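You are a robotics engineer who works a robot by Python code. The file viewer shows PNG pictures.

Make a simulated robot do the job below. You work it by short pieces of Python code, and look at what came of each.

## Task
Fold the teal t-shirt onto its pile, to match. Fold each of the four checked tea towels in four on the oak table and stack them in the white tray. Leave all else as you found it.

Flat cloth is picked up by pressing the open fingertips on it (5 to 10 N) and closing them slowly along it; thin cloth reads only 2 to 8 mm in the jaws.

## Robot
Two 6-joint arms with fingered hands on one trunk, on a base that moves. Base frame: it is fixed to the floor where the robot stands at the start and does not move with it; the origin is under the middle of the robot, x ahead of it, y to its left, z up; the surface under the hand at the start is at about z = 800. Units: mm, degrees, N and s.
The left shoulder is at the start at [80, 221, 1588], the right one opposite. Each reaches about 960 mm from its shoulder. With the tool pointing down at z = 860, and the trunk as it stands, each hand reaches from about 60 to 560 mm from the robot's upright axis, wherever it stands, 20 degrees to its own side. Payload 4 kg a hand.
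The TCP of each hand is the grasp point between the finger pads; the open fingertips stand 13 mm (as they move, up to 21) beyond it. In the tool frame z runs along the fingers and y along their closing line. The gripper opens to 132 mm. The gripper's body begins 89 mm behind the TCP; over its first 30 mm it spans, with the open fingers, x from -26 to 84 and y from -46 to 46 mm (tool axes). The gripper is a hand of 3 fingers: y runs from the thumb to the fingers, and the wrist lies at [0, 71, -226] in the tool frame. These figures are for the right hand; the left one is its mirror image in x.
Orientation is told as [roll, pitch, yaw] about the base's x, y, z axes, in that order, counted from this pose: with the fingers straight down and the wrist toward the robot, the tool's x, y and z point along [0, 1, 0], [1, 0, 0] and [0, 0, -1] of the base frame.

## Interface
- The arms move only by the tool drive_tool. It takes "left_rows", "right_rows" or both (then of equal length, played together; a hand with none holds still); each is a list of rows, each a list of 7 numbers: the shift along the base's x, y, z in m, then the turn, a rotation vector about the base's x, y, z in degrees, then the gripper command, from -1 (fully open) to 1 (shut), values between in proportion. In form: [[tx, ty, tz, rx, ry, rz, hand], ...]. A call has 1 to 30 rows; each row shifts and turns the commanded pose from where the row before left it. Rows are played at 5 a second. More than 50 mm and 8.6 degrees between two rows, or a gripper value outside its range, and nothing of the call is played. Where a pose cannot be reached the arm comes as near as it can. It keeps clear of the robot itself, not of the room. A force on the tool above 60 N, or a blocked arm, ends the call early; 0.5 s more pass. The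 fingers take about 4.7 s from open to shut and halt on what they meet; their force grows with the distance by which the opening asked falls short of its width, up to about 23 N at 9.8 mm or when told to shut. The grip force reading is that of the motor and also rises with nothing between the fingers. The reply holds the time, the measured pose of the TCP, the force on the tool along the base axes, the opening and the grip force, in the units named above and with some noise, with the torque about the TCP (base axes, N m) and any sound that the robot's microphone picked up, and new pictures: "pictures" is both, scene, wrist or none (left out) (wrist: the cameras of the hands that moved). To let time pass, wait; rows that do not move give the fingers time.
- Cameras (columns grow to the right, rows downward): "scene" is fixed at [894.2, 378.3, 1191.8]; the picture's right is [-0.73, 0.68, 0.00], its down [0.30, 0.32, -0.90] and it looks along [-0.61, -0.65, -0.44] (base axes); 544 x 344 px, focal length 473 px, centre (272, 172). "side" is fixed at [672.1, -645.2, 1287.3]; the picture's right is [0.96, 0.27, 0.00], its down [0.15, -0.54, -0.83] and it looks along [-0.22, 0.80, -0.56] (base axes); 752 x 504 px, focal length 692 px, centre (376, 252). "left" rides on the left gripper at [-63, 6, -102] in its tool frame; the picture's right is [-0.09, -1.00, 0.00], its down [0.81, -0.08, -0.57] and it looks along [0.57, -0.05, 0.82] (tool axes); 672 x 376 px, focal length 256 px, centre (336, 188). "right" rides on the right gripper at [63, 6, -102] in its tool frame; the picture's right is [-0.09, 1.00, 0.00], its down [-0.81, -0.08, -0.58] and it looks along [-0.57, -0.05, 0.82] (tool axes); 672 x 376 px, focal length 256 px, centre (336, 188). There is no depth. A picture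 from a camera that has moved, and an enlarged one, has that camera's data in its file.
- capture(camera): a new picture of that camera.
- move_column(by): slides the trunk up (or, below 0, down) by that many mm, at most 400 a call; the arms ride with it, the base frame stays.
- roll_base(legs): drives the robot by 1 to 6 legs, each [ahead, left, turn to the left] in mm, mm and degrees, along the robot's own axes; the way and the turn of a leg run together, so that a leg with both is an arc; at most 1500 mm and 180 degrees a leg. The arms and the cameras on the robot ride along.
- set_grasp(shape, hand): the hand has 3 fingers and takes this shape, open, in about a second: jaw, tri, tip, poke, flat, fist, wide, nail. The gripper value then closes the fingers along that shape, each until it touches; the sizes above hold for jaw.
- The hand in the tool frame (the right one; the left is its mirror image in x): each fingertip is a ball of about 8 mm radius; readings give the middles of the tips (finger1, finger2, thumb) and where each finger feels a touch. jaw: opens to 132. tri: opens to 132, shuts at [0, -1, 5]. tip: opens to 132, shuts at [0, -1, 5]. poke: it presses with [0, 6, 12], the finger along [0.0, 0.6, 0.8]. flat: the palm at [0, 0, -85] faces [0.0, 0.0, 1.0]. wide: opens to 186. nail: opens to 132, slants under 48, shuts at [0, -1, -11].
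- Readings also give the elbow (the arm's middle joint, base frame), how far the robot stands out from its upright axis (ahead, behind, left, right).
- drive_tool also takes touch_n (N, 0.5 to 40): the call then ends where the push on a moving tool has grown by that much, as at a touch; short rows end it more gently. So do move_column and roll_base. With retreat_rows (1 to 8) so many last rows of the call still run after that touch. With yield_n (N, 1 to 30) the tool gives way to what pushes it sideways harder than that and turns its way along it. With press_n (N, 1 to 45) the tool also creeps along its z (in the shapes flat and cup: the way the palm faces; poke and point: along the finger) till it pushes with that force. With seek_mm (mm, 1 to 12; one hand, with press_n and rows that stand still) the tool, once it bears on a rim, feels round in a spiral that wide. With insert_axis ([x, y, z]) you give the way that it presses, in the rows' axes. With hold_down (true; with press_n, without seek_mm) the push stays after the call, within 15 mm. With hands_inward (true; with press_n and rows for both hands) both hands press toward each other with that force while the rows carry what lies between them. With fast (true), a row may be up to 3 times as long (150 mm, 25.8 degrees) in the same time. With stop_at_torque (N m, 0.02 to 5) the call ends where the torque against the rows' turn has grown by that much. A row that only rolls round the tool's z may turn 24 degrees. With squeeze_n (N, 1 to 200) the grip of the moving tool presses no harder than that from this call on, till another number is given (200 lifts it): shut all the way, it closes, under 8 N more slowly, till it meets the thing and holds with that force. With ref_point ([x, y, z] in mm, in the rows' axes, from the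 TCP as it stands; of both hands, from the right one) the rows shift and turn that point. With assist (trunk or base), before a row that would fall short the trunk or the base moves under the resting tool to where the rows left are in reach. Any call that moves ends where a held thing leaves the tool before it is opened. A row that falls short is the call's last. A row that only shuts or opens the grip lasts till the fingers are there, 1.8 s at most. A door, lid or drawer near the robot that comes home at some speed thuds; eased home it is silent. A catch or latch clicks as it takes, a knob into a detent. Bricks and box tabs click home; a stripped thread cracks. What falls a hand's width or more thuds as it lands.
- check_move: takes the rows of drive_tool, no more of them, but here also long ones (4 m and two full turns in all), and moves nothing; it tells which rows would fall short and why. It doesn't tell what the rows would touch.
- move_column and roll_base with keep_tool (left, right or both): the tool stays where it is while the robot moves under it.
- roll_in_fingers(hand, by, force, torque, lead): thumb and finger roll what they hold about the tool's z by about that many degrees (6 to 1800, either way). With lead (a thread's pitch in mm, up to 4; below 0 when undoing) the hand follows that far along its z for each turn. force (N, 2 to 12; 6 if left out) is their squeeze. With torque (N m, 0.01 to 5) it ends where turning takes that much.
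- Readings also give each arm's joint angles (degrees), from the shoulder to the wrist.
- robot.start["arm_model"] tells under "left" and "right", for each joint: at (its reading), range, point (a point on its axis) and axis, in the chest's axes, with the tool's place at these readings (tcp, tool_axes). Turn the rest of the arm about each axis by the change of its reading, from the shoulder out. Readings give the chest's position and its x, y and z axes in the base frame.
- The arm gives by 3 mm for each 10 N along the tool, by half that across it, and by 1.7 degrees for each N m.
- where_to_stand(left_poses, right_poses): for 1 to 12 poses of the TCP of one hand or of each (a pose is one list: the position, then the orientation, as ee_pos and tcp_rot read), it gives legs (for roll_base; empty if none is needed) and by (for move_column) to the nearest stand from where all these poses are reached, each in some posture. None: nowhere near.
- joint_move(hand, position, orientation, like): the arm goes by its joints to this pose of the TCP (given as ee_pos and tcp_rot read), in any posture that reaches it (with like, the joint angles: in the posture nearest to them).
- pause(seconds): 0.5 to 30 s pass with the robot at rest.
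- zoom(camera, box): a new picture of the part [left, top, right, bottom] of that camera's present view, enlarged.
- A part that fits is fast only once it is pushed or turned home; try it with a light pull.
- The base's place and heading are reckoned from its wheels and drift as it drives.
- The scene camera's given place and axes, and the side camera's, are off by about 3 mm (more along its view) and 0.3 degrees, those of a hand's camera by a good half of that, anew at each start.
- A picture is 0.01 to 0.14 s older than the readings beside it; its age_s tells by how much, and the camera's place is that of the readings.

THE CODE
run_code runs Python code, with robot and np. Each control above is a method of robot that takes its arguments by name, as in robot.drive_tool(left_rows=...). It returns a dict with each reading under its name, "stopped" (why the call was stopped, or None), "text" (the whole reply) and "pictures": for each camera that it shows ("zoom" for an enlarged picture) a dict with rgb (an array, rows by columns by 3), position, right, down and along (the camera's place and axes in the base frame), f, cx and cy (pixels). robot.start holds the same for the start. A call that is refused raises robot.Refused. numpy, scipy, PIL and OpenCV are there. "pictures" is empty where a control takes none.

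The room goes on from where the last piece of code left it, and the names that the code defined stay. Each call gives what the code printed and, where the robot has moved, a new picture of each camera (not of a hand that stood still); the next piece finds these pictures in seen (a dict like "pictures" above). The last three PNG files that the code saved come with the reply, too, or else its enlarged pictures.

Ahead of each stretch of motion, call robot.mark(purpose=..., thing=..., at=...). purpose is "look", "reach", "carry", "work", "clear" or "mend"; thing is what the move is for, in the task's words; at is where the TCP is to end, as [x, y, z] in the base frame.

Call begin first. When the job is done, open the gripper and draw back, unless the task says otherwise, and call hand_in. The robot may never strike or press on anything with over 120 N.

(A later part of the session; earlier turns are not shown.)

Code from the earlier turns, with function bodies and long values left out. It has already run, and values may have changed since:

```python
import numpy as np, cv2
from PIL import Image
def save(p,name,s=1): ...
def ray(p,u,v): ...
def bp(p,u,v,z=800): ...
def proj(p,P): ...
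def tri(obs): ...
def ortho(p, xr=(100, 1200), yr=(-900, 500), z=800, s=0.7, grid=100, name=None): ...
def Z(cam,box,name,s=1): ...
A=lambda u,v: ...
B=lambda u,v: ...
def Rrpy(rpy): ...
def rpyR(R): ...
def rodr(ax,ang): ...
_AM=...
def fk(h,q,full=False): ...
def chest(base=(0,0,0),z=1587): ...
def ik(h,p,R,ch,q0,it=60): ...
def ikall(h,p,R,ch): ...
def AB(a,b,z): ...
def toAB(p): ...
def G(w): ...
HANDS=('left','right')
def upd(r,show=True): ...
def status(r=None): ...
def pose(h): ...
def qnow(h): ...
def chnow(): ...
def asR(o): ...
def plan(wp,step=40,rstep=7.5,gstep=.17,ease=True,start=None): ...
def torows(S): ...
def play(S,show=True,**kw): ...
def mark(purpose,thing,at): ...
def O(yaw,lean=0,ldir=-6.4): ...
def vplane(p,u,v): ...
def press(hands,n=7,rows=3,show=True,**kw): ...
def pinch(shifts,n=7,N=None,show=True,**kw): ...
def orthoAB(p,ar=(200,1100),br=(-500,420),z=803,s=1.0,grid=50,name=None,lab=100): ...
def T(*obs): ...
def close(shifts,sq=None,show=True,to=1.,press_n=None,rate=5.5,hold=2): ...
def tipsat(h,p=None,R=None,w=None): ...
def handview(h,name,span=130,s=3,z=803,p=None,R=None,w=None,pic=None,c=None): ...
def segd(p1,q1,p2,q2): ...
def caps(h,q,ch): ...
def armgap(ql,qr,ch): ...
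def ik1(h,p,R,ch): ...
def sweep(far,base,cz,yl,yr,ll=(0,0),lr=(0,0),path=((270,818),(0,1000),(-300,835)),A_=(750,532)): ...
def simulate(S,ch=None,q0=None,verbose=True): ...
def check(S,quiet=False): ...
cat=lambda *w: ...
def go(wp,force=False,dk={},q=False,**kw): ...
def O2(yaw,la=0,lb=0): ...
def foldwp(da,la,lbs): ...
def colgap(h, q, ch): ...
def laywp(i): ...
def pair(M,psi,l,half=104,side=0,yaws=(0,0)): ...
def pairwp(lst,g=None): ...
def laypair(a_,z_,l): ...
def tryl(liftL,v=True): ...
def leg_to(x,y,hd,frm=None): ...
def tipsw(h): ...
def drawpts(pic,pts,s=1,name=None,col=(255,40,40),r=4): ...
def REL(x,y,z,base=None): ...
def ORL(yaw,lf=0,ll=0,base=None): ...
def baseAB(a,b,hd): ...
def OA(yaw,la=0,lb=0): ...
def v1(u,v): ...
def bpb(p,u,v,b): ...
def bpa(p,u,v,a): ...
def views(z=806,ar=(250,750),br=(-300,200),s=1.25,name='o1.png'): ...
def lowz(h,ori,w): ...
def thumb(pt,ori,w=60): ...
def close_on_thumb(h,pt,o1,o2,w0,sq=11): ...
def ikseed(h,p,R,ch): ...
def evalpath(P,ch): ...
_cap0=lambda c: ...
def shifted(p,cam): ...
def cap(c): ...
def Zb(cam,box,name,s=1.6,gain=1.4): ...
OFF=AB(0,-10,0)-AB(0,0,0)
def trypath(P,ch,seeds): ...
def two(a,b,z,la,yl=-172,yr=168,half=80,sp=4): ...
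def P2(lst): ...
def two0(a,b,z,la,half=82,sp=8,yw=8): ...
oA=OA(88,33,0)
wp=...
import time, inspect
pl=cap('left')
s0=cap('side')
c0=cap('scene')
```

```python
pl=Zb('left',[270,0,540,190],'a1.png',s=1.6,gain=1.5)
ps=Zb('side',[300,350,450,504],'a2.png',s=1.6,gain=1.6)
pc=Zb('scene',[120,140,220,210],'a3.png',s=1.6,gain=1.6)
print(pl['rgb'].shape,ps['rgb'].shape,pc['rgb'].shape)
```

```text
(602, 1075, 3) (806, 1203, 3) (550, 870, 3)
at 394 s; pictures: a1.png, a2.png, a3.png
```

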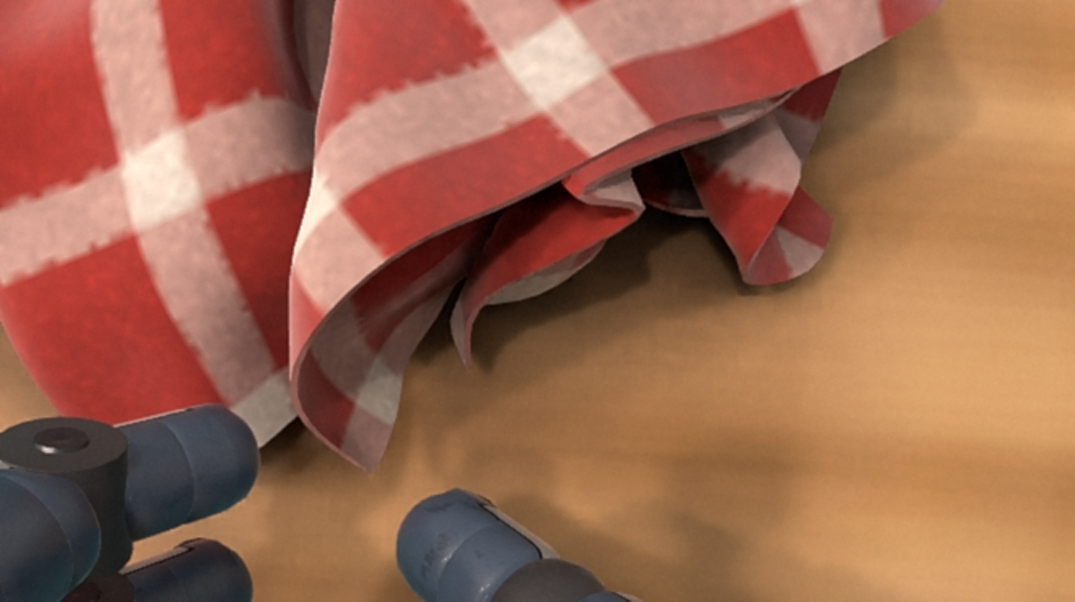

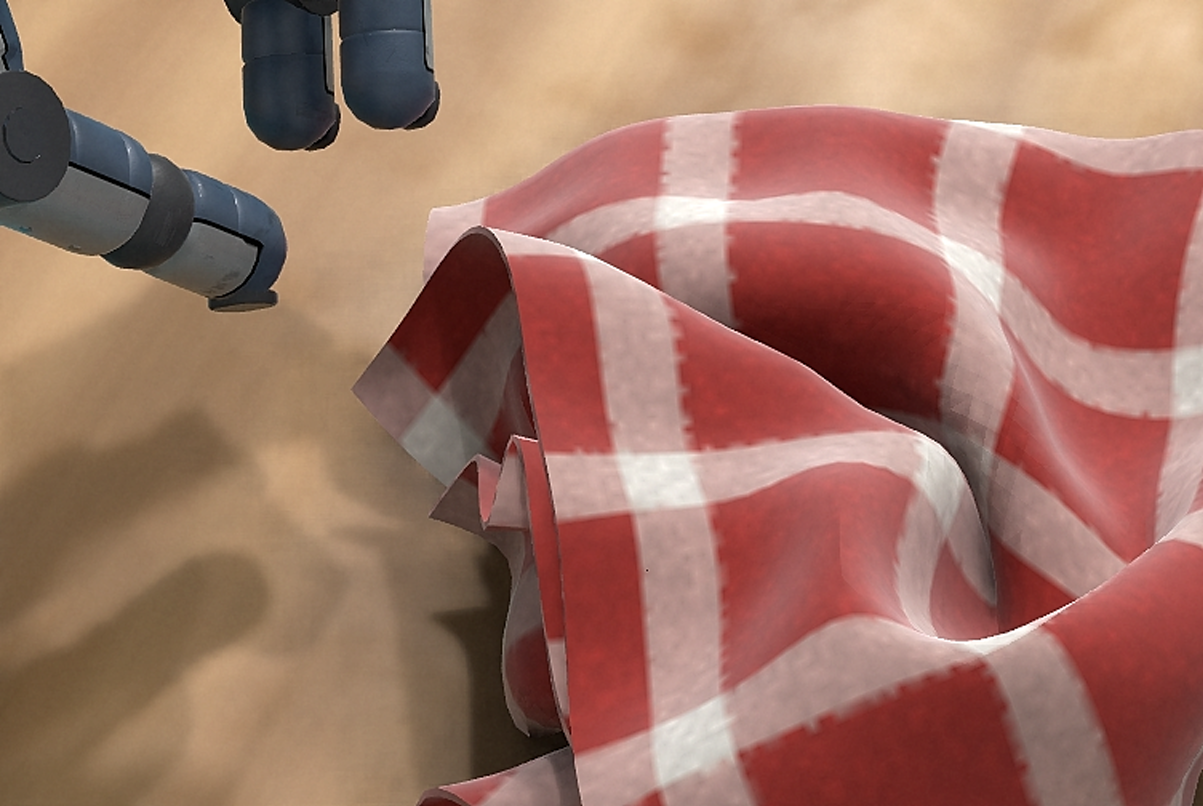

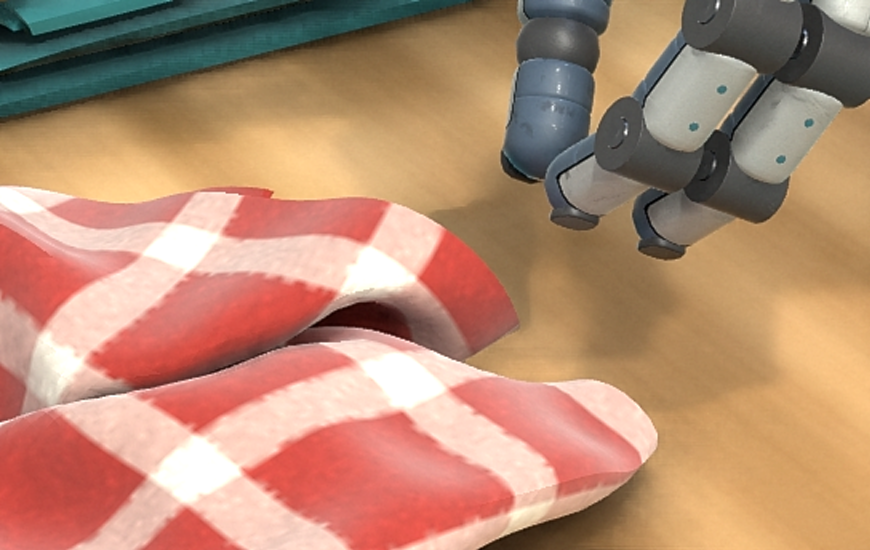

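```python
print('tip',T((pl,373,473),(ps,353,390)),T((pl,373,473),(ps,353,390),(pc,519,326)))
print('stripe on end edge',T((pl,342,452),(ps,388,342)))
print('stripe on side edge near',T((pl,392,425),(ps,402,441)))
print('stripe on side edge far',T((pl,403,378),(ps,447,484)))
print('cross',T((pl,357,402),(ps,436,393)))
print('2nd stripe on end edge',T((pl,333,311),(ps,497,232)),T((pl,388,259),(ps,511,258)))
print('C',T((pl,470,366),(ps,430,516)))
print('3rd stripe', T((pl,586,160),(ps,546,453)),T((pl,655,124),(ps,554,521)))
print([toAB(t).round(1) for t in tipsat('left')])
```

```text
tip (array([ 544.5, -207.9,  822.6]), [(-3.0, -5.7), (-7.4, 1.4)]) (array([ 543.3, -206.3,  818.9]), [(-13.3, 1.8), (-8.4, 7.5), (-8.5, -4.5)])
stripe on end edge (array([ 547.6, -201.2,  828.4]), [(-4.2, -7.7), (-9.5, 2.2)])
stripe on side edge near (array([ 554.7, -211.4,  818.1]), [(-3.5, -6.4), (-8.5, 2.0)])
stripe on side edge far (array([ 564.4, -213.8,  814.4]), [(-2.2, -4.0), (-5.4, 1.7)])
cross (array([ 557.7, -204. ,  823.1]), [(-3.6, -6.3), (-8.1, 2.3)])
2nd stripe on end edge (array([ 565.2, -196.7,  856. ]), [(-8.9, -14.4), (-14.1, 5.5)]) (array([ 571.5, -204.4,  860.1]), [(-7.4, -12.5), (-11.8, 4.8)])
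C (array([ 566.4, -225.8,  820.5]), [(-3.3, -6.2), (-8.2, 2.1)])
3rd stripe (array([ 590.1, -234.4,  854.6]), [(-5.8, -11.7), (-11.8, 4.5)]) (array([ 596.3, -245.1,  853.9]), [(-4.5, -9.6), (-9.8, 3.7)])
[array([ 520.9, -178.9,  848. ]), array([ 541. , -179.7,  861.1]), array([ 529.3, -218. ,  854.7])]
at 394 s; pictures: none, as the robot has not moved
```

```python
p=AB(565,-199.5,835)
mark('mend','red tea towel',p)
r=go({'left':[(AB(546,-199.5,841),OA(86,30,0),G(20)),(p,OA(85,28,0),G(20))]},step=14)
if r is not None:
    pl=Zb('left',[220,40,490,230],'a1.png',s=1.6,gain=1.5)
    ps=Zb('side',[280,330,450,504],'a2.png',s=1.3,gain=1.6)
```

```text
left n 5 maxerr 0.2@1 qmin [-56. -24.  82.   5. -25.  91.] qmax [-43. -18.  89.  36. -16. 128.] dq 12 elbow z 1219
  arm gap 126@0
t 395.5 stopped None base [207.4, -227.1, -6.6] chest [208.9, -228.7, 1587.2]
  left [539.4, -261.8, 834.9] [-27.8, -2.3, 79.0] F [-0.4, 0.2, 1.6] w 21.1 gf 0.0 q [-44. -18.  83.  36. -25.  91.]
  right [495.2, -468.4, 960.7] [6.3, -32.8, 6.8] F [0.2, 1.3, 0.2] w 50.6 gf 0.0 q [  8. -31. 118.   2. -95. -24.]
    left joints allow a turn about the tool's z of [320.0, -10.0]
at 396 s; pictures: scene, left, side, a1.png, a2.png
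```

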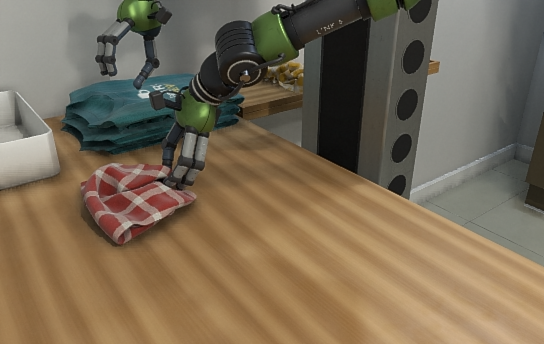

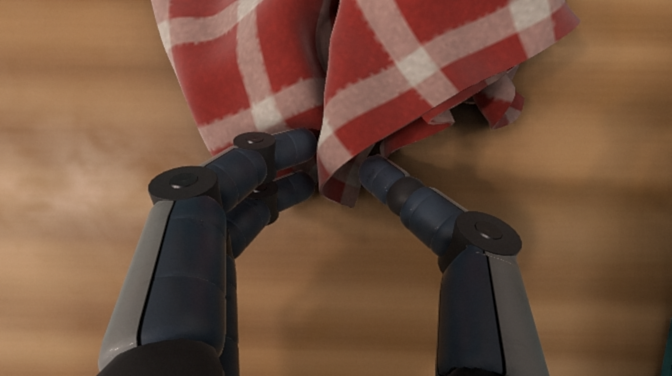

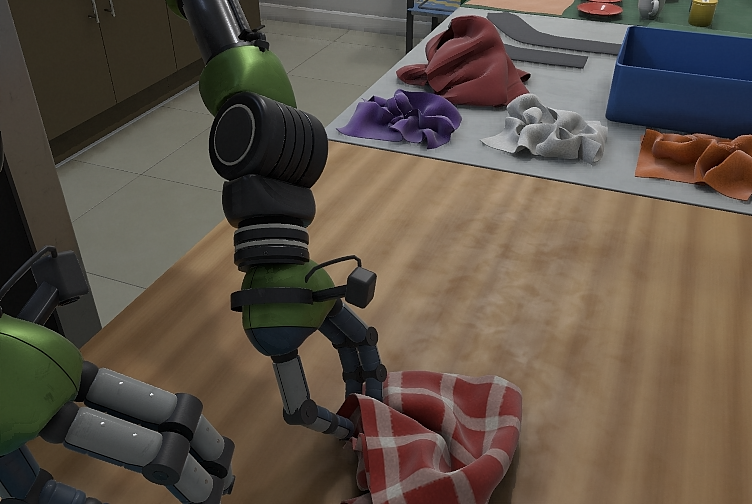

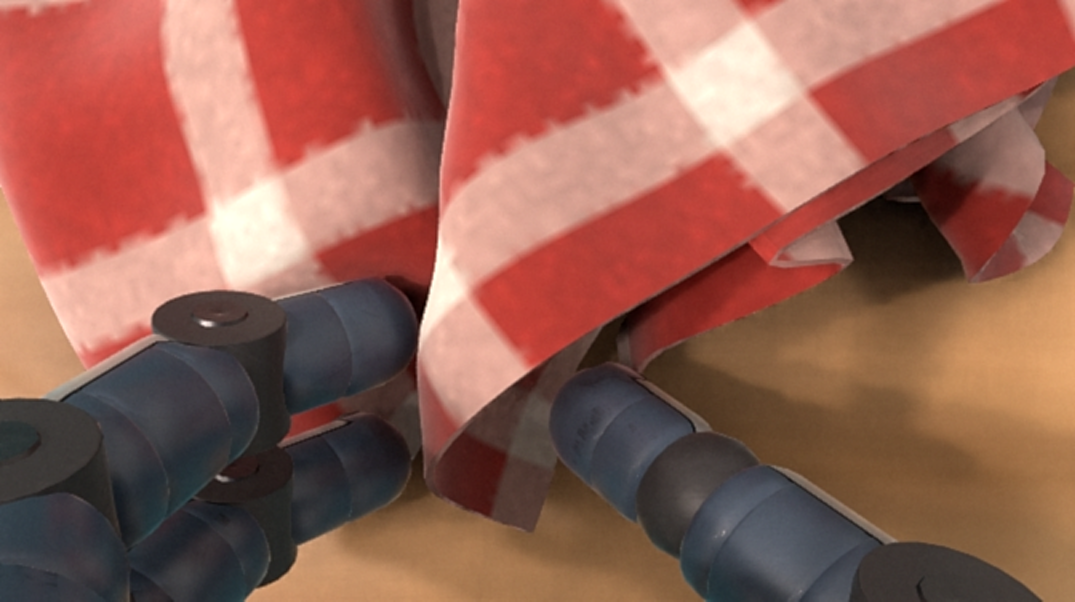

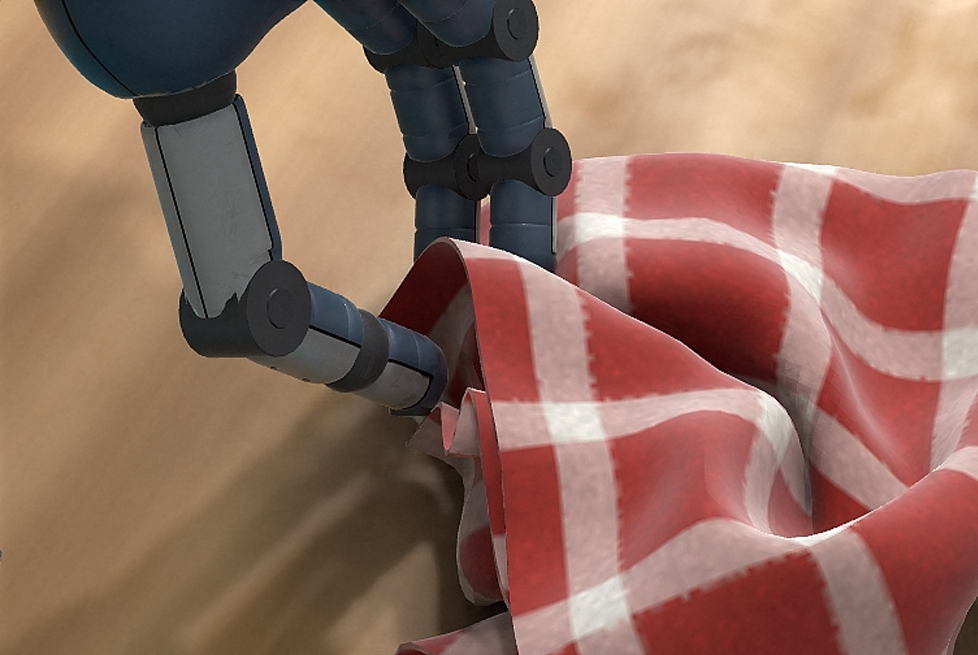

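```python
r=close({'left':AB(3,3,1)-AB(0,0,0)},sq=11)
pl=Zb('left',[220,40,490,230],'a1.png',s=1.4,gain=1.5)
```

```text
t 397.3 stopped None base [207.4, -227.1, -6.6] chest [208.9, -228.7, 1587.2]
  left [543.0, -258.8, 835.4] [-27.8, -2.3, 79.0] F [-0.4, 0.2, 1.1] w 0.0 gf 11.2 q [-42. -18.  83.  37. -26.  89.]
  right [495.2, -468.4, 960.7] [6.3, -32.8, 6.8] F [0.3, 0.8, 0.3] w 50.6 gf 0.0 q [  8. -31. 118.   2. -95. -24.]
    left_mean force [-0.22, 0.01, 1.1]
    right_mean force [0.17, 1.06, 0.31]
    left joints allow a turn about the tool's z of [320.0, -10.0]
  tips left [[-11.9, 6.2, 5.5], [11.6, 6.1, 5.6], [0.2, -6.5, 5.1]]
at 397 s; pictures: scene, left, side, a1.png
```

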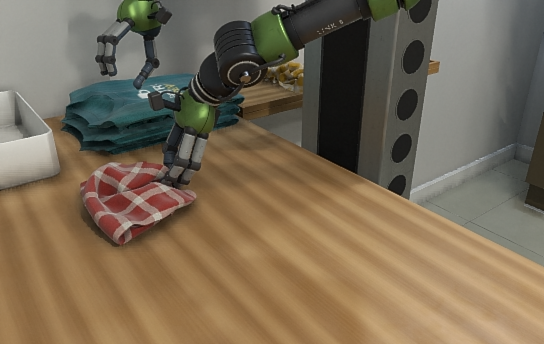

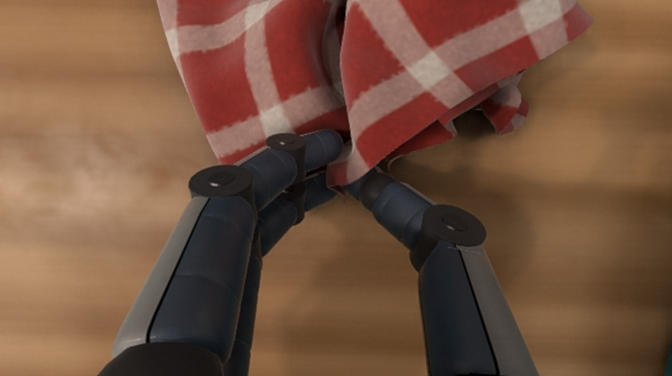

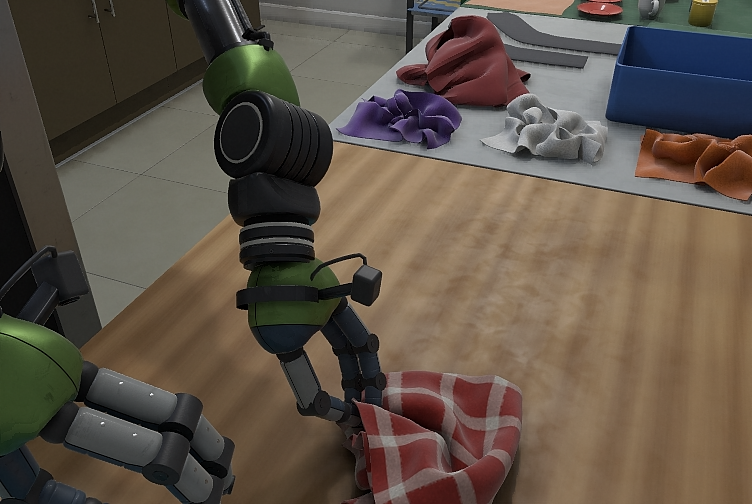

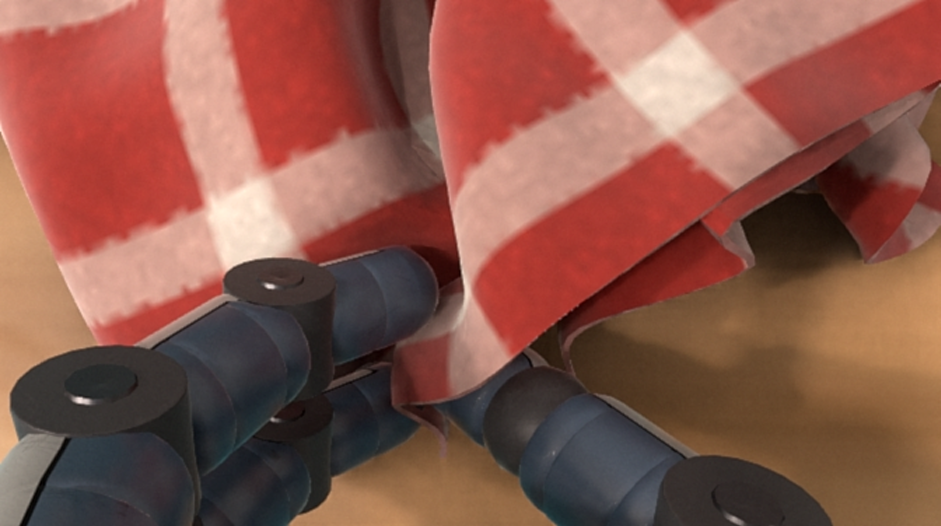

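```python
def slay(C,psi,half=135,l0=50,l1=30,inw=15):
    # C: centre (a,b) of the half-folded towel; psi: direction (table frame) from loose edges to crease
    n=np.array([np.cos(np.radians(psi)),np.sin(np.radians(psi))]); t=np.array([-n[1],n[0]]); out={'left':[],'right':[]}
    for x,z,l in [(-140,1250,l0),(0,1130,l0-5),(120,1010,l0-10),(20,940,l1+3),(-90,830,l1)]:
        for h,s in (('left',1),('right',-1)):
            p=np.array(C)+x*n+s*half*t; v=l*n-s*inw*t*(z>850)
            out[h].append((AB(p[0],p[1],z),OA(psi,v[0],v[1])))
    return out
import itertools
t0=time.time(); res=[]
for psi in (-90,90):
  for (ba,hd) in [(150,-6.4),(220,-6.4),(150,-6.4+np.sign(psi)*25),(200,-6.4+np.sign(psi)*25)]:
    for db in (-250,-125,0,125,250):
      for ca in (520,620):
        ch=chest(baseAB(ba,0,hd),1587)
        e=evalpath(slay((ca,db),psi),ch)
        if e: res.append((psi,ba,round(hd),ca,db,[round(x) for x in e[:3]]))
print(time.time()-t0)
for r_ in res: print(r_)
```

```text
3.6821129322052
at 397 s; pictures: none, as the robot has not moved
```

```python
t0=time.time(); res=[]
for psi in (0,-30,-45,-60,-90,45):
 for (l0,l1) in ((50,30),(30,20),(15,10)):
  for (ba,hd) in [(50,-6.4),(130,-6.4),(200,-6.4),(50,-6.4+np.sign(psi)*25),(130,-6.4+np.sign(psi)*25),(200,-6.4+np.sign(psi)*25)][:3 if psi==0 else 6]:
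    for db in ((0,) if psi==0 else np.sign(psi)*np.array((0,100,200,300))):
      for ca in (560,):
        ch=chest(baseAB(ba,0,hd),1587)
        e=evalpath(slay((ca,db),psi,l0=l0,l1=l1),ch)
        if e: res.append((psi,l0,ba,round(hd),ca,db,[round(x) for x in e[:3]]))
print(time.time()-t0)
for r_ in res: print(r_)
print(_AM['left']['lo'],_AM['left']['hi'])
```

```text
17.46791386604309
[-107.  -66.    2. -164. -115. -172.] [107. 124. 147. 164. 115. 172.]
at 397 s; pictures: none, as the robot has not moved
```

```python
def showpath(P,ch):
    for i in range(len(P['left'])):
        s='';qq={}
        for h in HANDS:
            q=ikseed(h,P[h][i][0],asR(P[h][i][1]),ch); qq[h]=q
            s+=' %s %s'%(h[0],None if q is None else q.round())
        if all(q is not None for q in qq.values()): s+=' gap %.0f col %.0f'%(armgap(qq['left'],qq['right'],ch),min(colgap(h,qq[h],ch) for h in HANDS))
        print(i,s)
for ba in (0,100):
    print('base',ba); showpath(slay((560,0),0),chest(baseAB(ba,0,-6.4),1587))
print('psi-45'); showpath(slay((560,-100),-45),chest(baseAB(100,0,-6.4),1587))
print('psi-90'); showpath(slay((560,-100),-90),chest(baseAB(100,0,-6.4),1587))
```

```text
base 0
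0  l None r None
1  l [  -4.    2.  115.   14. -110.    5.] r [  -4.    2.  115.   15. -110.    5.] gap 144 col 140
2  l [ -3.  21.  71.  14. -91.  -2.] r [ -3.  21.  71.  14. -91.  -2.] gap 145 col 191
3  l [ -3.  10.  76.  14. -92.  -2.] r [ -3.  10.  76.  14. -92.  -2.] gap 146 col 161
4  l [-14.   0.  70.   3. -80.  14.] r [-14.   0.  70.   3. -80.  14.] gap 90 col 133
base 100
0  l None r None
1  l [  -6.  -13.  130.   14. -110.    6.] r [  -5.  -13.  130.   14. -110.    6.] gap 144 col 78
2  l [ -4.   4.  92.  14. -96.   0.] r [ -4.   4.  92.  14. -96.   0.] gap 145 col 147
3  l [ -4.  -6.  94.  14. -94.  -0.] r [ -4.  -6.  94.  14. -94.  -1.] gap 146 col 109
4  l [-20. -14.  84.   3. -79.  19.] r [-20. -14.  84.   4. -79.  19.] gap 90 col 87
psi-45
0  l None r None
1  l None r [-20. -30. 141.   2. -96.  60.]
2  l [-21.  34.  49.  12. -89. -30.] r [  9. -18. 114.  11. -89.  32.] gap 145 col 48
3  l [-17.  23.  57.   9. -93. -33.] r [ -3. -25. 109.  15. -79.  41.] gap 146 col 48
4  l [-19.   8.  60.  -5. -77. -25.] r [-34. -19.  87.  11. -71.  76.] gap 90 col 103
psi-90
0  l None r None
1  l [ -20.   40.   58.   10. -109.  -72.] r [ -51.  -10.  127.  -15. -111.  130.] gap -4 col 112
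2  l None r [-26. -27. 121.  -6. -81. 111.]
3  l None r [-41. -20. 106.  -4. -71. 127.]
4  l None r [-47.   2.  68.   8. -63. 134.]
at 397 s; pictures: none, as the robot has not moved
```

```python
def nt(psi):
    n=np.array([np.cos(np.radians(psi)),np.sin(np.radians(psi))]); return n,np.array([-n[1],n[0]])
def PR(C,psi,x,z,l,half=135,inw=0,yw=0,y=0):
    """pair pose in the table frame: centre C+x*n+y*t, fingers lean l along n and inw toward each other"""
    n,t=nt(psi); o={}
    for h,s in (('left',1),('right',-1)):
        p=np.array(C,float)+x*n+(y+s*half)*t; v=l*n-s*inw*t
        o[h]=(AB(p[0],p[1],z),OA(psi-s*yw,v[0],v[1]))
    return o
def PP(lst): return {h:[x[h] for x in lst] for h in HANDS}
def margin(h,q): return min((np.array(_AM[h]['hi'])-q).min(),(q-np.array(_AM[h]['lo'])).min())
def feas(pr,ch):
    qq={}
    for h in HANDS:
        q=ikseed(h,pr[h][0],asR(pr[h][1]),ch)
        if q is None: return None
        qq[h]=q
    return round(armgap(qq['left'],qq['right'],ch)),round(min(colgap(h,qq[h],ch) for h in HANDS)),round(min(margin(h,qq[h]) for h in HANDS))
for psi in (-45,):
  for ba in (60,130):
    for db in (0,-100,-200):
        ch=chest(baseAB(ba,0,-6.4),1587); C=(540,db); s='psi %d ba %d db %d:'%(psi,ba,db)
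        for x,z,ls in [(-140,1250,(50,60,70,80)),(0,1130,(30,45,55,65)),(120,1010,(20,30,45)),(-90,830,(20,30))]:
            s+='\n    z%d '%z+' '.join('%d:%s'%(l,feas(PR(C,psi,x,z,l,inw=12*(z>850)),ch)) for l in ls)
        s+='\n    pinch2 '+' '.join('%d:%s'%(z,feas(PR(C,psi+90,0,z,l,half=80,inw=10),ch)) for z,l in ((816,0),(900,10),(1000,25)))
        print(s)
```

```text
psi -45 ba 60 db 0:
    z1250 50:None 60:None 70:None 80:None
    z1130 30:None 45:None 55:(123, 120, 7) 65:(100, 126, 16)
    z1010 20:(136, 114, 9) 30:(135, 96, 17) 45:(133, 85, 26)
    z830 20:(90, 109, 31) 30:(90, 110, 39)
    pinch2 816:None 900:(18, 124, 14) 1000:(17, 107, 2)
psi -45 ba 60 db -100:
    z1250 50:None 60:None 70:None 80:None
    z1130 30:None 45:(133, 83, 1) 55:(131, 105, 10) 65:(128, 116, 14)
    z1010 20:None 30:(135, 94, 13) 45:(133, 61, 30)
    z830 20:(90, 89, 32) 30:(90, 98, 39)
    pinch2 816:None 900:(18, 135, 12) 1000:(17, 126, 1)
psi -45 ba 60 db -200:
    z1250 50:None 60:None 70:None 80:None
    z1130 30:None 45:(133, 19, 6) 55:(131, 33, 8) 65:(128, 60, 11)
    z1010 20:None 30:None 45:(133, 70, 17)
    z830 20:(90, 57, 19) 30:(90, 60, 40)
    pinch2 816:None 900:(18, 143, 15) 1000:(17, 133, 3)
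psi -45 ba 130 db 0:
    z1250 50:None 60:None 70:None 80:None
    z1130 30:None 45:None 55:(127, 129, 5) 65:(100, 111, 11)
    z1010 20:(136, 67, 3) 30:(135, 65, 8) 45:(133, 87, 20)
    z830 20:(90, 117, 28) 30:(90, 122, 37)
    pinch2 816:None 900:(18, 94, 5) 1000:None
psi -45 ba 130 db -100:
    z1250 50:None 60:None 70:None 80:None
    z1130 30:None 45:None 55:(131, 127, 5) 65:(128, 115, 10)
    z1010 20:(136, 62, 2) 30:(135, 36, 13) 45:(133, 29, 25)
    z830 20:(90, 104, 26) 30:(90, 120, 36)
    pinch2 816:None 900:(18, 113, 6) 1000:None
psi -45 ba 130 db -200:
    z1250 50:None 60:None 70:None 80:None
    z1130 30:None 45:(133, -13, 1) 55:(131, 23, 3) 65:(128, 75, 6)
    z1010 20:None 30:(135, 62, 8) 45:(133, 8, 28)
    z830 20:(90, 37, 29) 30:(90, 69, 36)
    pinch2 816:(18, 141, 18) 900:(18, 128, 9) 1000:(15, 121, 1)
at 397 s; pictures: none, as the robot has not moved
```

```python
S1=(-20,0,-6.4)
ch=chest(baseAB(*S1),1587)
for (x,z,l,inw) in [(-135,1260,58,20),(-100,1220,55,18),(0,1130,48,15),(120,1010,38,12),(20,940,32,8),(-90,830,28,0)]:
    print(x,z,feas(PR((575,0),0,x,z,l,inw=inw),ch))
for z in (1200,1260,1320):
  for la,lb in ((55,-22),(50,-40),(65,-20)):
    q=ikseed('left',AB(450,60,z),OA(0,la,lb),ch); print('L',z,la,lb,None if q is None else q.round())
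for yaw in (-30,0,30,60):
  for la,lb in ((20,60),(40,45),(0,60),(30,30)):
    q=ikseed('right',AB(450,0,930),OA(yaw,la,lb),ch); print('R',yaw,la,lb,None if q is None else q.round())
```

```text
-135 1260 (159, 82, 0)
-100 1220 (153, 99, 3)
0 1130 (143, 148, 9)
120 1010 (134, 210, 26)
20 940 (119, 177, 23)
-90 830 (90, 150, 34)
L 1200 55 -22 [ -17.  -12.  136.   16. -103.   16.]
L 1200 50 -40 [  -3.  -12.  131.   38. -105.    5.]
L 1200 65 -20 [-22. -19. 137.   9. -88.  17.]
L 1260 55 -22 [ -17.   -6.  142.   17. -115.   20.]
L 1260 50 -40 [  -3.   -6.  138.   41. -114.   13.]
L 1260 65 -20 [ -22.  -13.  144.    9. -101.   19.]
L 1320 55 -22 None
L 1320 50 -40 None
L 1320 65 -20 None
R -30 20 60 [  -0.   12.   46.   67. -101.  -10.]
R -30 40 45 [ -6.  -4.  73.  62. -79.  -5.]
R -30 0 60 None
R -30 30 30 [-12.  -3.  82.  48. -83.  19.]
R 0 20 60 [ -3.   9.  58.  51. -97. -28.]
R 0 40 45 [-10.  -6.  80.  43. -75. -17.]
R 0 0 60 [  -3.   27.   28.   47. -106.  -30.]
R 0 30 30 [-17.  -2.  85.  29. -87.   4.]
R 30 20 60 [ -6.   4.  69.  37. -88. -45.]
R 30 40 45 [-16.  -8.  86.  23. -67. -28.]
R 30 0 60 [  -5.   18.   48.   34. -102.  -47.]
R 30 30 30 [-22.  -3.  88.  10. -86. -12.]
R 60 20 60 [ -9.  -1.  77.  26. -74. -62.]
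R 60 40 45 [-22. -11.  89.   3. -56. -35.]
R 60 0 60 [ -7.  11.  63.  25. -91. -66.]
R 60 30 30 [-28.  -5.  90.  -8. -79. -27.]
at 397 s; pictures: none, as the robot has not moved
```

```python
pL=AB(700,-120,1250)
mark('mend','red tea towel',pL)
r=go({'left':[(AB(575,-192,900),OA(76,31,-4),None),(AB(630,-160,1060),OA(38,45,-15),None),(pL,OA(0,62,-28),None)],
      'right':[(AB(550,-412,970),OA(14,30,16),None),(AB(575,-410,990),OA(8,34,30),G(45)),(AB(610,-380,1000),OA(0,38,42),G(40))]},step=36)
```

```text
left n 14 maxerr 0.0@0 qmin [ -42.  -26.   82.   23. -101.    9.] qmax [ -8. -15. 142.  38. -26.  89.] dq 8 elbow z 1215
right n 14 maxerr 0.1@14 qmin [   7.  -30.  105.    2. -108.  -39.] qmax [ 27. -19. 118.  33. -95. -25.] dq 3 elbow z 1220
  arm gap 133@2
NOT PLAYED
right hand would fall short: row 6, 7, 8, 9, 10 (row 6: the arm would meet the robot's body; short by 4.0 mm and 2.0 degrees; another posture of the arm reaches the last pose; with assist the robot looks for a place from which the rows are in reach)
at 398 s; pictures: scene, side
```

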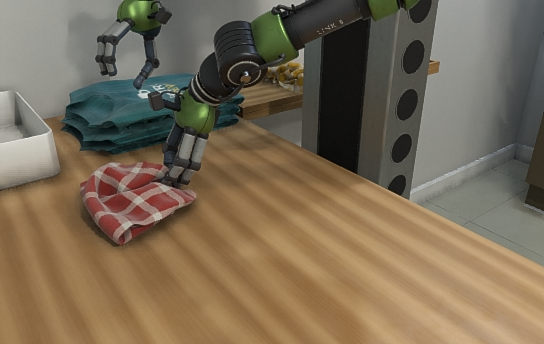

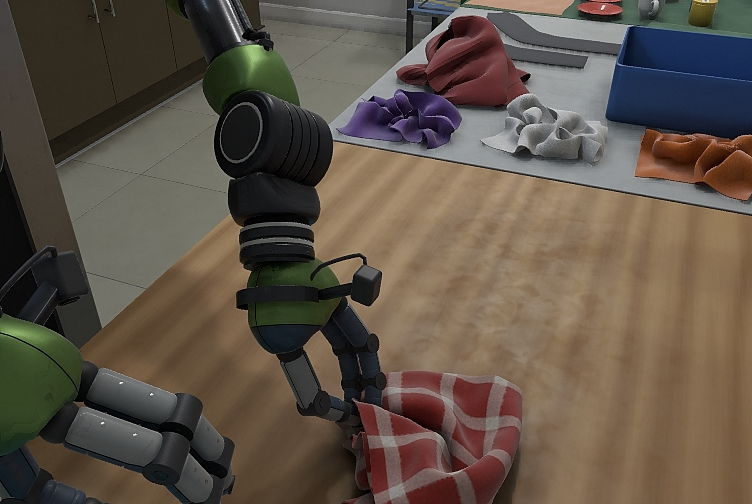

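```python
r=go({'left':[(AB(575,-192,900),OA(76,31,-4),None),(AB(630,-160,1060),OA(38,45,-15),None),(pL,OA(0,62,-28),None)],
      'right':[(AB(555,-408,962),OA(14,30,15),None),(AB(605,-385,975),OA(12,33,22),G(45)),(AB(660,-345,985),OA(10,35,35),G(40))]},step=36)
```

```text
left n 14 maxerr 0.0@0 qmin [ -42.  -26.   82.   23. -101.    9.] qmax [ -8. -15. 142.  38. -26.  89.] dq 8 elbow z 1215
right n 14 maxerr 0.2@4 qmin [  7. -30. 104.   2. -99. -27.] qmax [  9. -14. 117.  25. -95. -25.] dq 2 elbow z 1214
  arm gap 125@3
t 404.9 stopped None base [207.4, -227.1, -6.6] chest [209.5, -228.7, 1587.2]
  left [682.1, -197.7, 1249.9] [-45.2, -57.5, 19.4] F [-1.4, -1.3, 1.0] w 0.0 gf 11.1 q [  -8.  -15.  143.   23. -101.    9.]
  right [617.6, -416.5, 984.0] [34.2, -38.3, -8.9] F [-0.4, 1.0, 0.5] w 40.5 gf 0.0 q [  9. -14. 104.  25. -99. -26.]
    left joints allow a turn about the tool's z of [180.0, -150.0]
    right joints allow a turn about the tool's z of [200.0, -130.0]
at 405 s; pictures: scene, right, left, side
```

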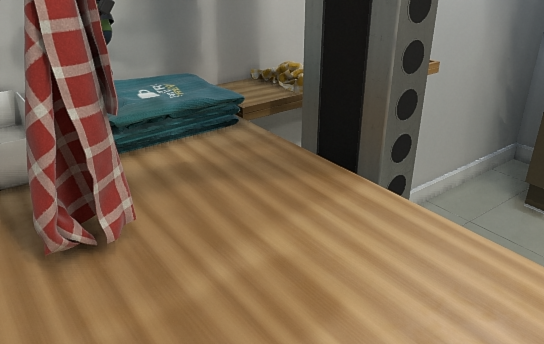

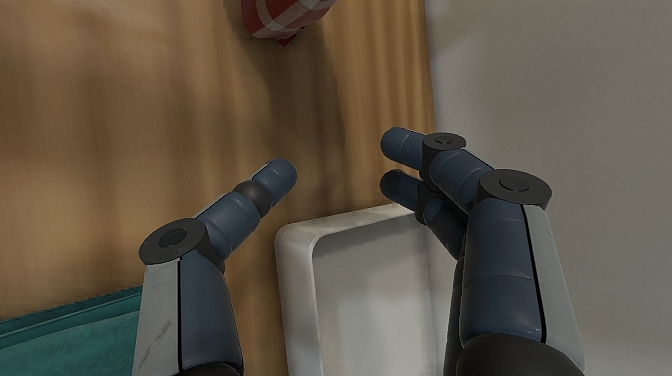

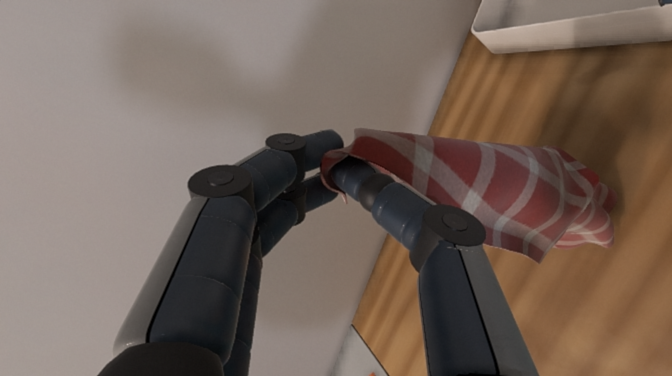

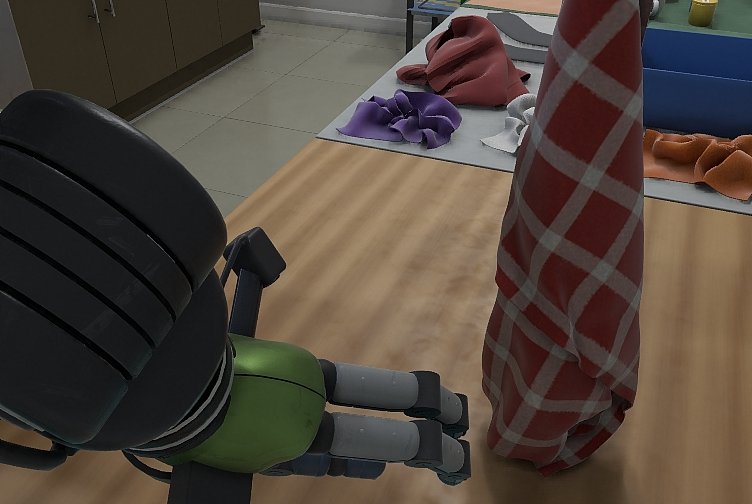

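```python
mark('carry','red tea towel',AB(449,83,1250))
r=robot.roll_base(legs=[leg_to(*baseAB(*S1))]); upd(r)
pl=Zb('left',[300,60,672,300],'a1.png',s=1.6,gain=1.5)
s0=cap('side'); Image.fromarray(s0['rgb']).resize((1128,756),Image.LANCZOS).save('a2.png')
c0=cap('scene'); Image.fromarray(c0['rgb']).resize((1088,688),Image.LANCZOS).save('a3.png')
```

```text
t 407.3 stopped None base [-22.0, 1.7, -7.1] chest [-15.9, -2.9, 1587.2]
  left [456.4, 23.9, 1248.9] [-45.6, -57.6, 19.1] F [-0.9, -1.3, 1.7] w 0.0 gf 11.4 q [  -8.  -15.  143.   23. -101.    9.]
  right [389.1, -194.1, 983.1] [34.2, -38.1, -9.6] F [-0.9, 1.6, 0.9] w 40.5 gf 0.1 q [  9. -14. 104.  25. -99. -26.]
at 408 s; pictures: scene, right, left, side, a1.png, a2.png, a3.png
```

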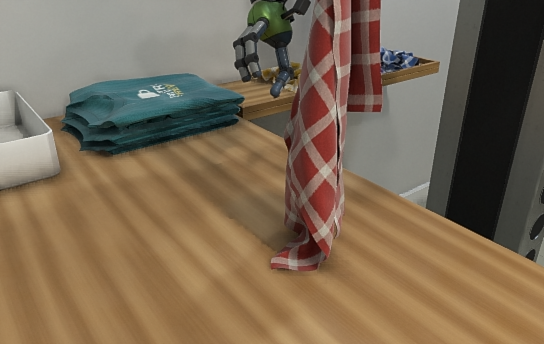

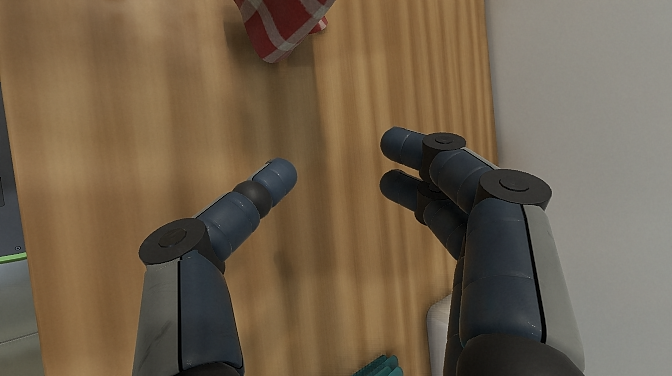

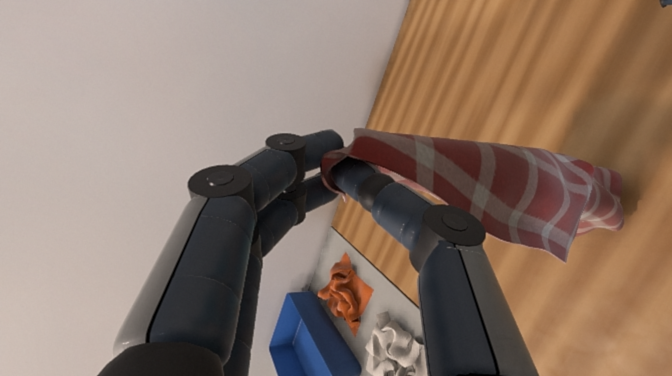

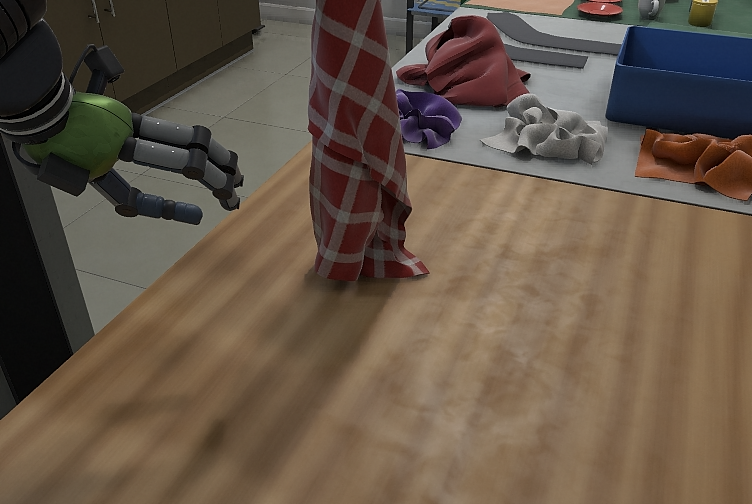

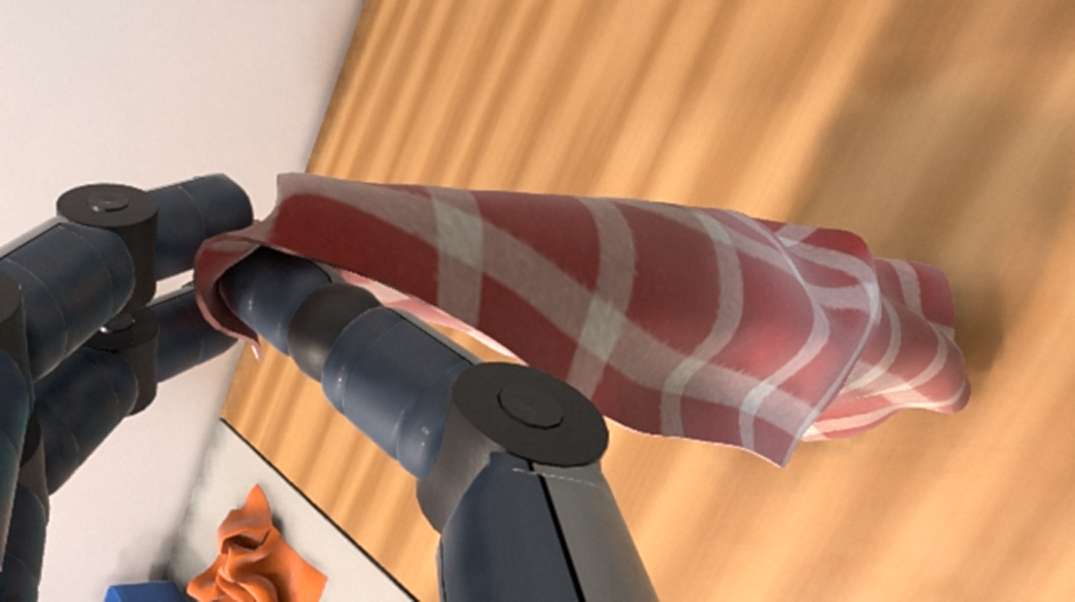

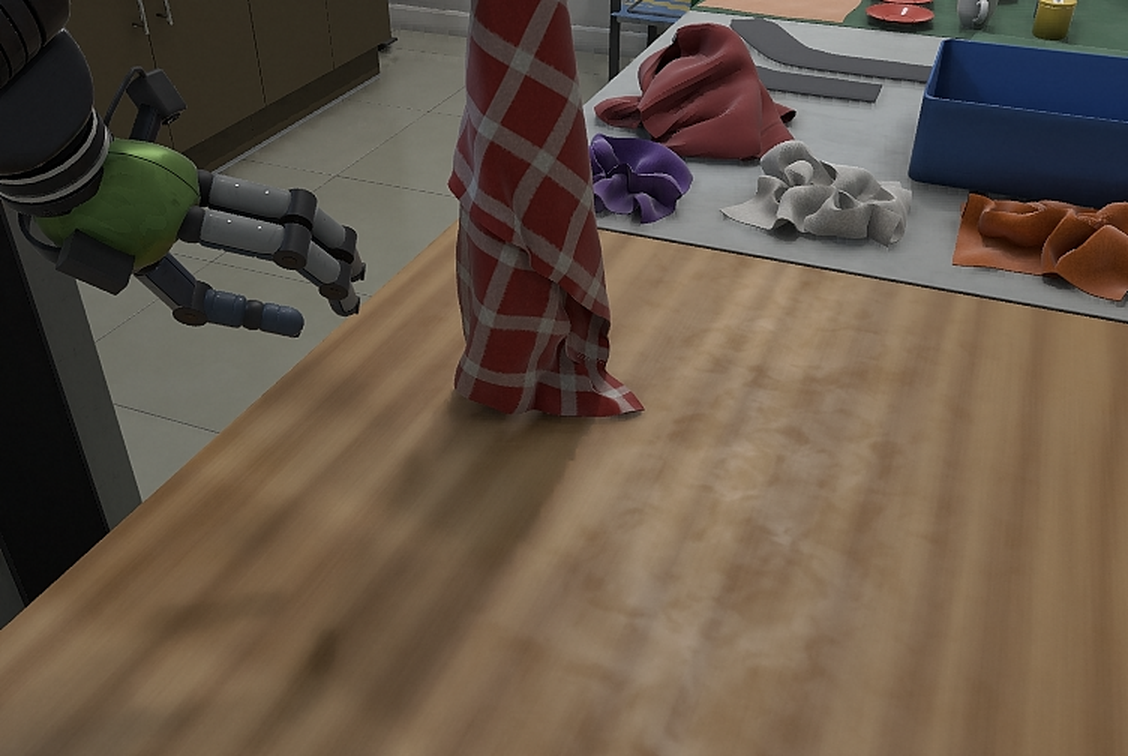

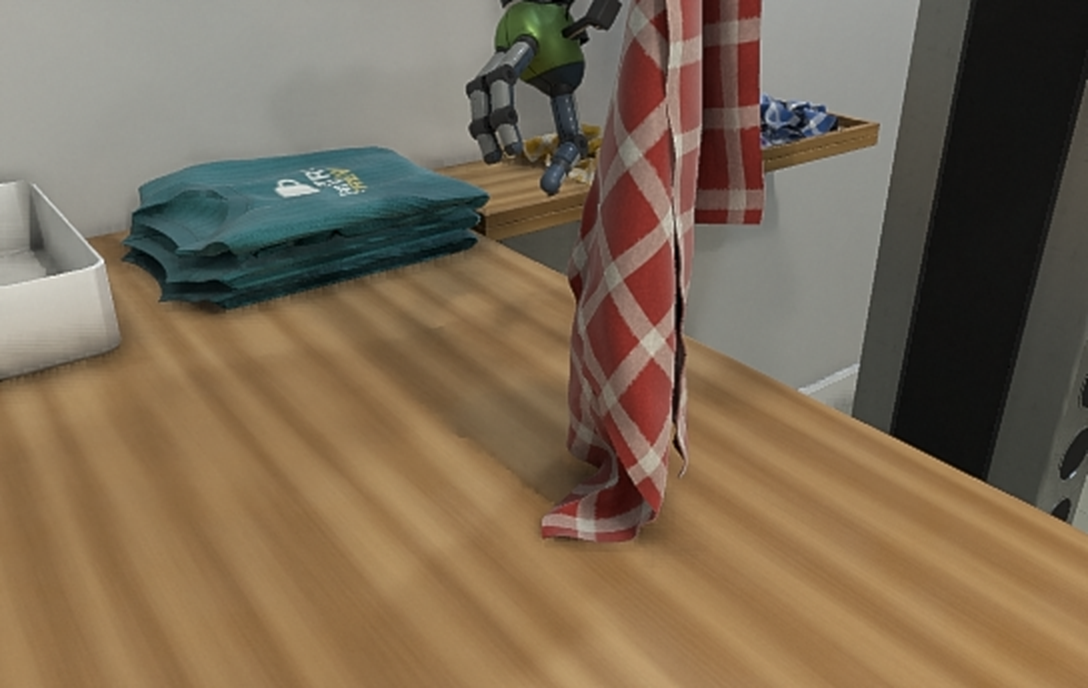

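```python
pc=Zb('scene',[300,40,420,130],'a1.png',s=1.6,gain=1.6)
pl=Zb('left',[480,140,640,280],'a2.png',s=1.4,gain=1.5)
def tipcheck(h,name='a3.png',half=45):
    ims=[]
    for c in ('side','scene'):
        p=cap(c); tp=tipsat(h); uv=np.array([proj(p,t) for t in tp]); m=uv.mean(0); H,W=p['rgb'].shape[:2]
        if not(0<m[0]<W and 0<m[1]<H): continue
        hf=half*(1.3 if c=='side' else .75)
        z=Zb(c,[int(max(0,m[0]-hf)),int(max(0,m[1]-hf*.67)),int(min(W,m[0]+hf)),int(min(H,m[1]+hf*.67))],'tmp.png',s=1.,gain=1.6)
        im=np.array(Image.open('tmp.png').convert('RGB'))
        for t in tp:
            u,v=proj(z,t); d=(t-np.array(z['position']))@np.array(z['along']); cv2.circle(im,(int(u),int(v)),int(8*z['f']/d),(255,255,0),1)
        ims.append(cv2.resize(im,(int(im.shape[1]*420/im.shape[0]),420)))
    import os; os.remove('tmp.png')
    Image.fromarray(np.hstack(ims)).save(name)
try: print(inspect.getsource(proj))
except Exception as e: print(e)
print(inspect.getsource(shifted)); print(OFF)
tipcheck('right')
```

```text
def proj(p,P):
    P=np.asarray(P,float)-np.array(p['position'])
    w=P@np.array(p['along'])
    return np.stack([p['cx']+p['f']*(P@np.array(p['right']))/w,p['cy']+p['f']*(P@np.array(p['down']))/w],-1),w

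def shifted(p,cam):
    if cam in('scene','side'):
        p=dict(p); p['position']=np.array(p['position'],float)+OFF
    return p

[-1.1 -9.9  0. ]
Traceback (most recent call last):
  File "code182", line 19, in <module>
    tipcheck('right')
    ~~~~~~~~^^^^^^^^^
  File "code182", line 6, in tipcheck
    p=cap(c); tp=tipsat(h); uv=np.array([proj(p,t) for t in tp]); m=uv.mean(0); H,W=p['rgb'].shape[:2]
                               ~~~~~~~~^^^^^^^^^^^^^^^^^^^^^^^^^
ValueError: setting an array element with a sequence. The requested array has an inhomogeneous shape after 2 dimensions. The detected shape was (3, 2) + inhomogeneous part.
at 410 s; pictures: a1.png, a2.png
```

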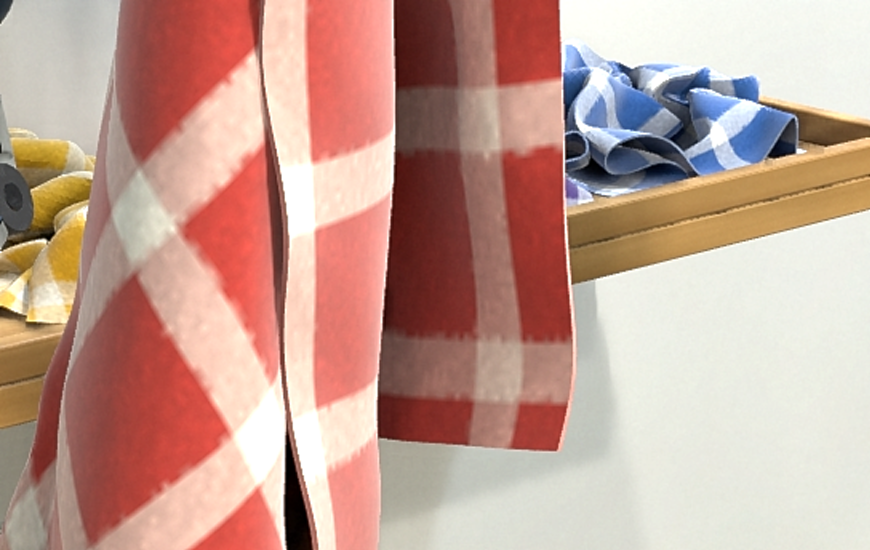

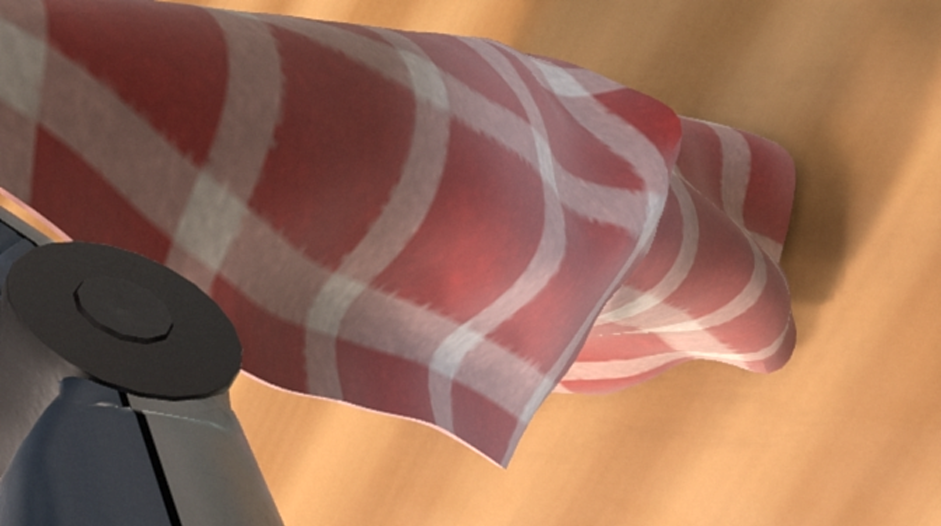

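```python
def tipcheck(h,name='a3.png',half=45):
    ims=[]
    for c in ('side','scene'):
        p=cap(c); tp=np.array(tipsat(h)); uv,_=proj(p,tp); m=uv.mean(0); H,W=p['rgb'].shape[:2]
        if not(0<m[0]<W and 0<m[1]<H): continue
        hf=half*(1.3 if c=='side' else .75)
        z=shifted(robot.zoom(camera=c,box=[int(max(0,m[0]-hf)),int(max(0,m[1]-hf*.67)),int(min(W,m[0]+hf)),int(min(H,m[1]+hf*.67))])['pictures']['zoom'],c)
        im=np.clip(z['rgb']*1.6,0,255).astype(np.uint8).copy(); uv,d=proj(z,tp)
        for (u,v),dd in zip(uv,d): cv2.circle(im,(int(u),int(v)),int(8*z['f']/dd),(255,255,0),1)
        ims.append(cv2.resize(im,(int(im.shape[1]*400/im.shape[0]),400)))
    Image.fromarray(np.hstack(ims)).save(name)
tipcheck('right')
print('B',T((pc,559,451),(pl,507,468)))
print('stripe on long edge',T((pc,512,448),(pl,527,423)),T((pc,468,445),(pl,550,388)))
```

```text
B (array([ 415.6,  107.5, 1001.2]), [(1.3, -0.0), (-0.6, -1.0)])
stripe on long edge (array([416.5,  95.7, 998.8]), [(-0.6, -0.2), (-0.0, 0.5)]) (array([416.7,  85.2, 996.5]), [(2.9, 0.3), (-1.3, -2.3)])
at 410 s; pictures: a3.png
```

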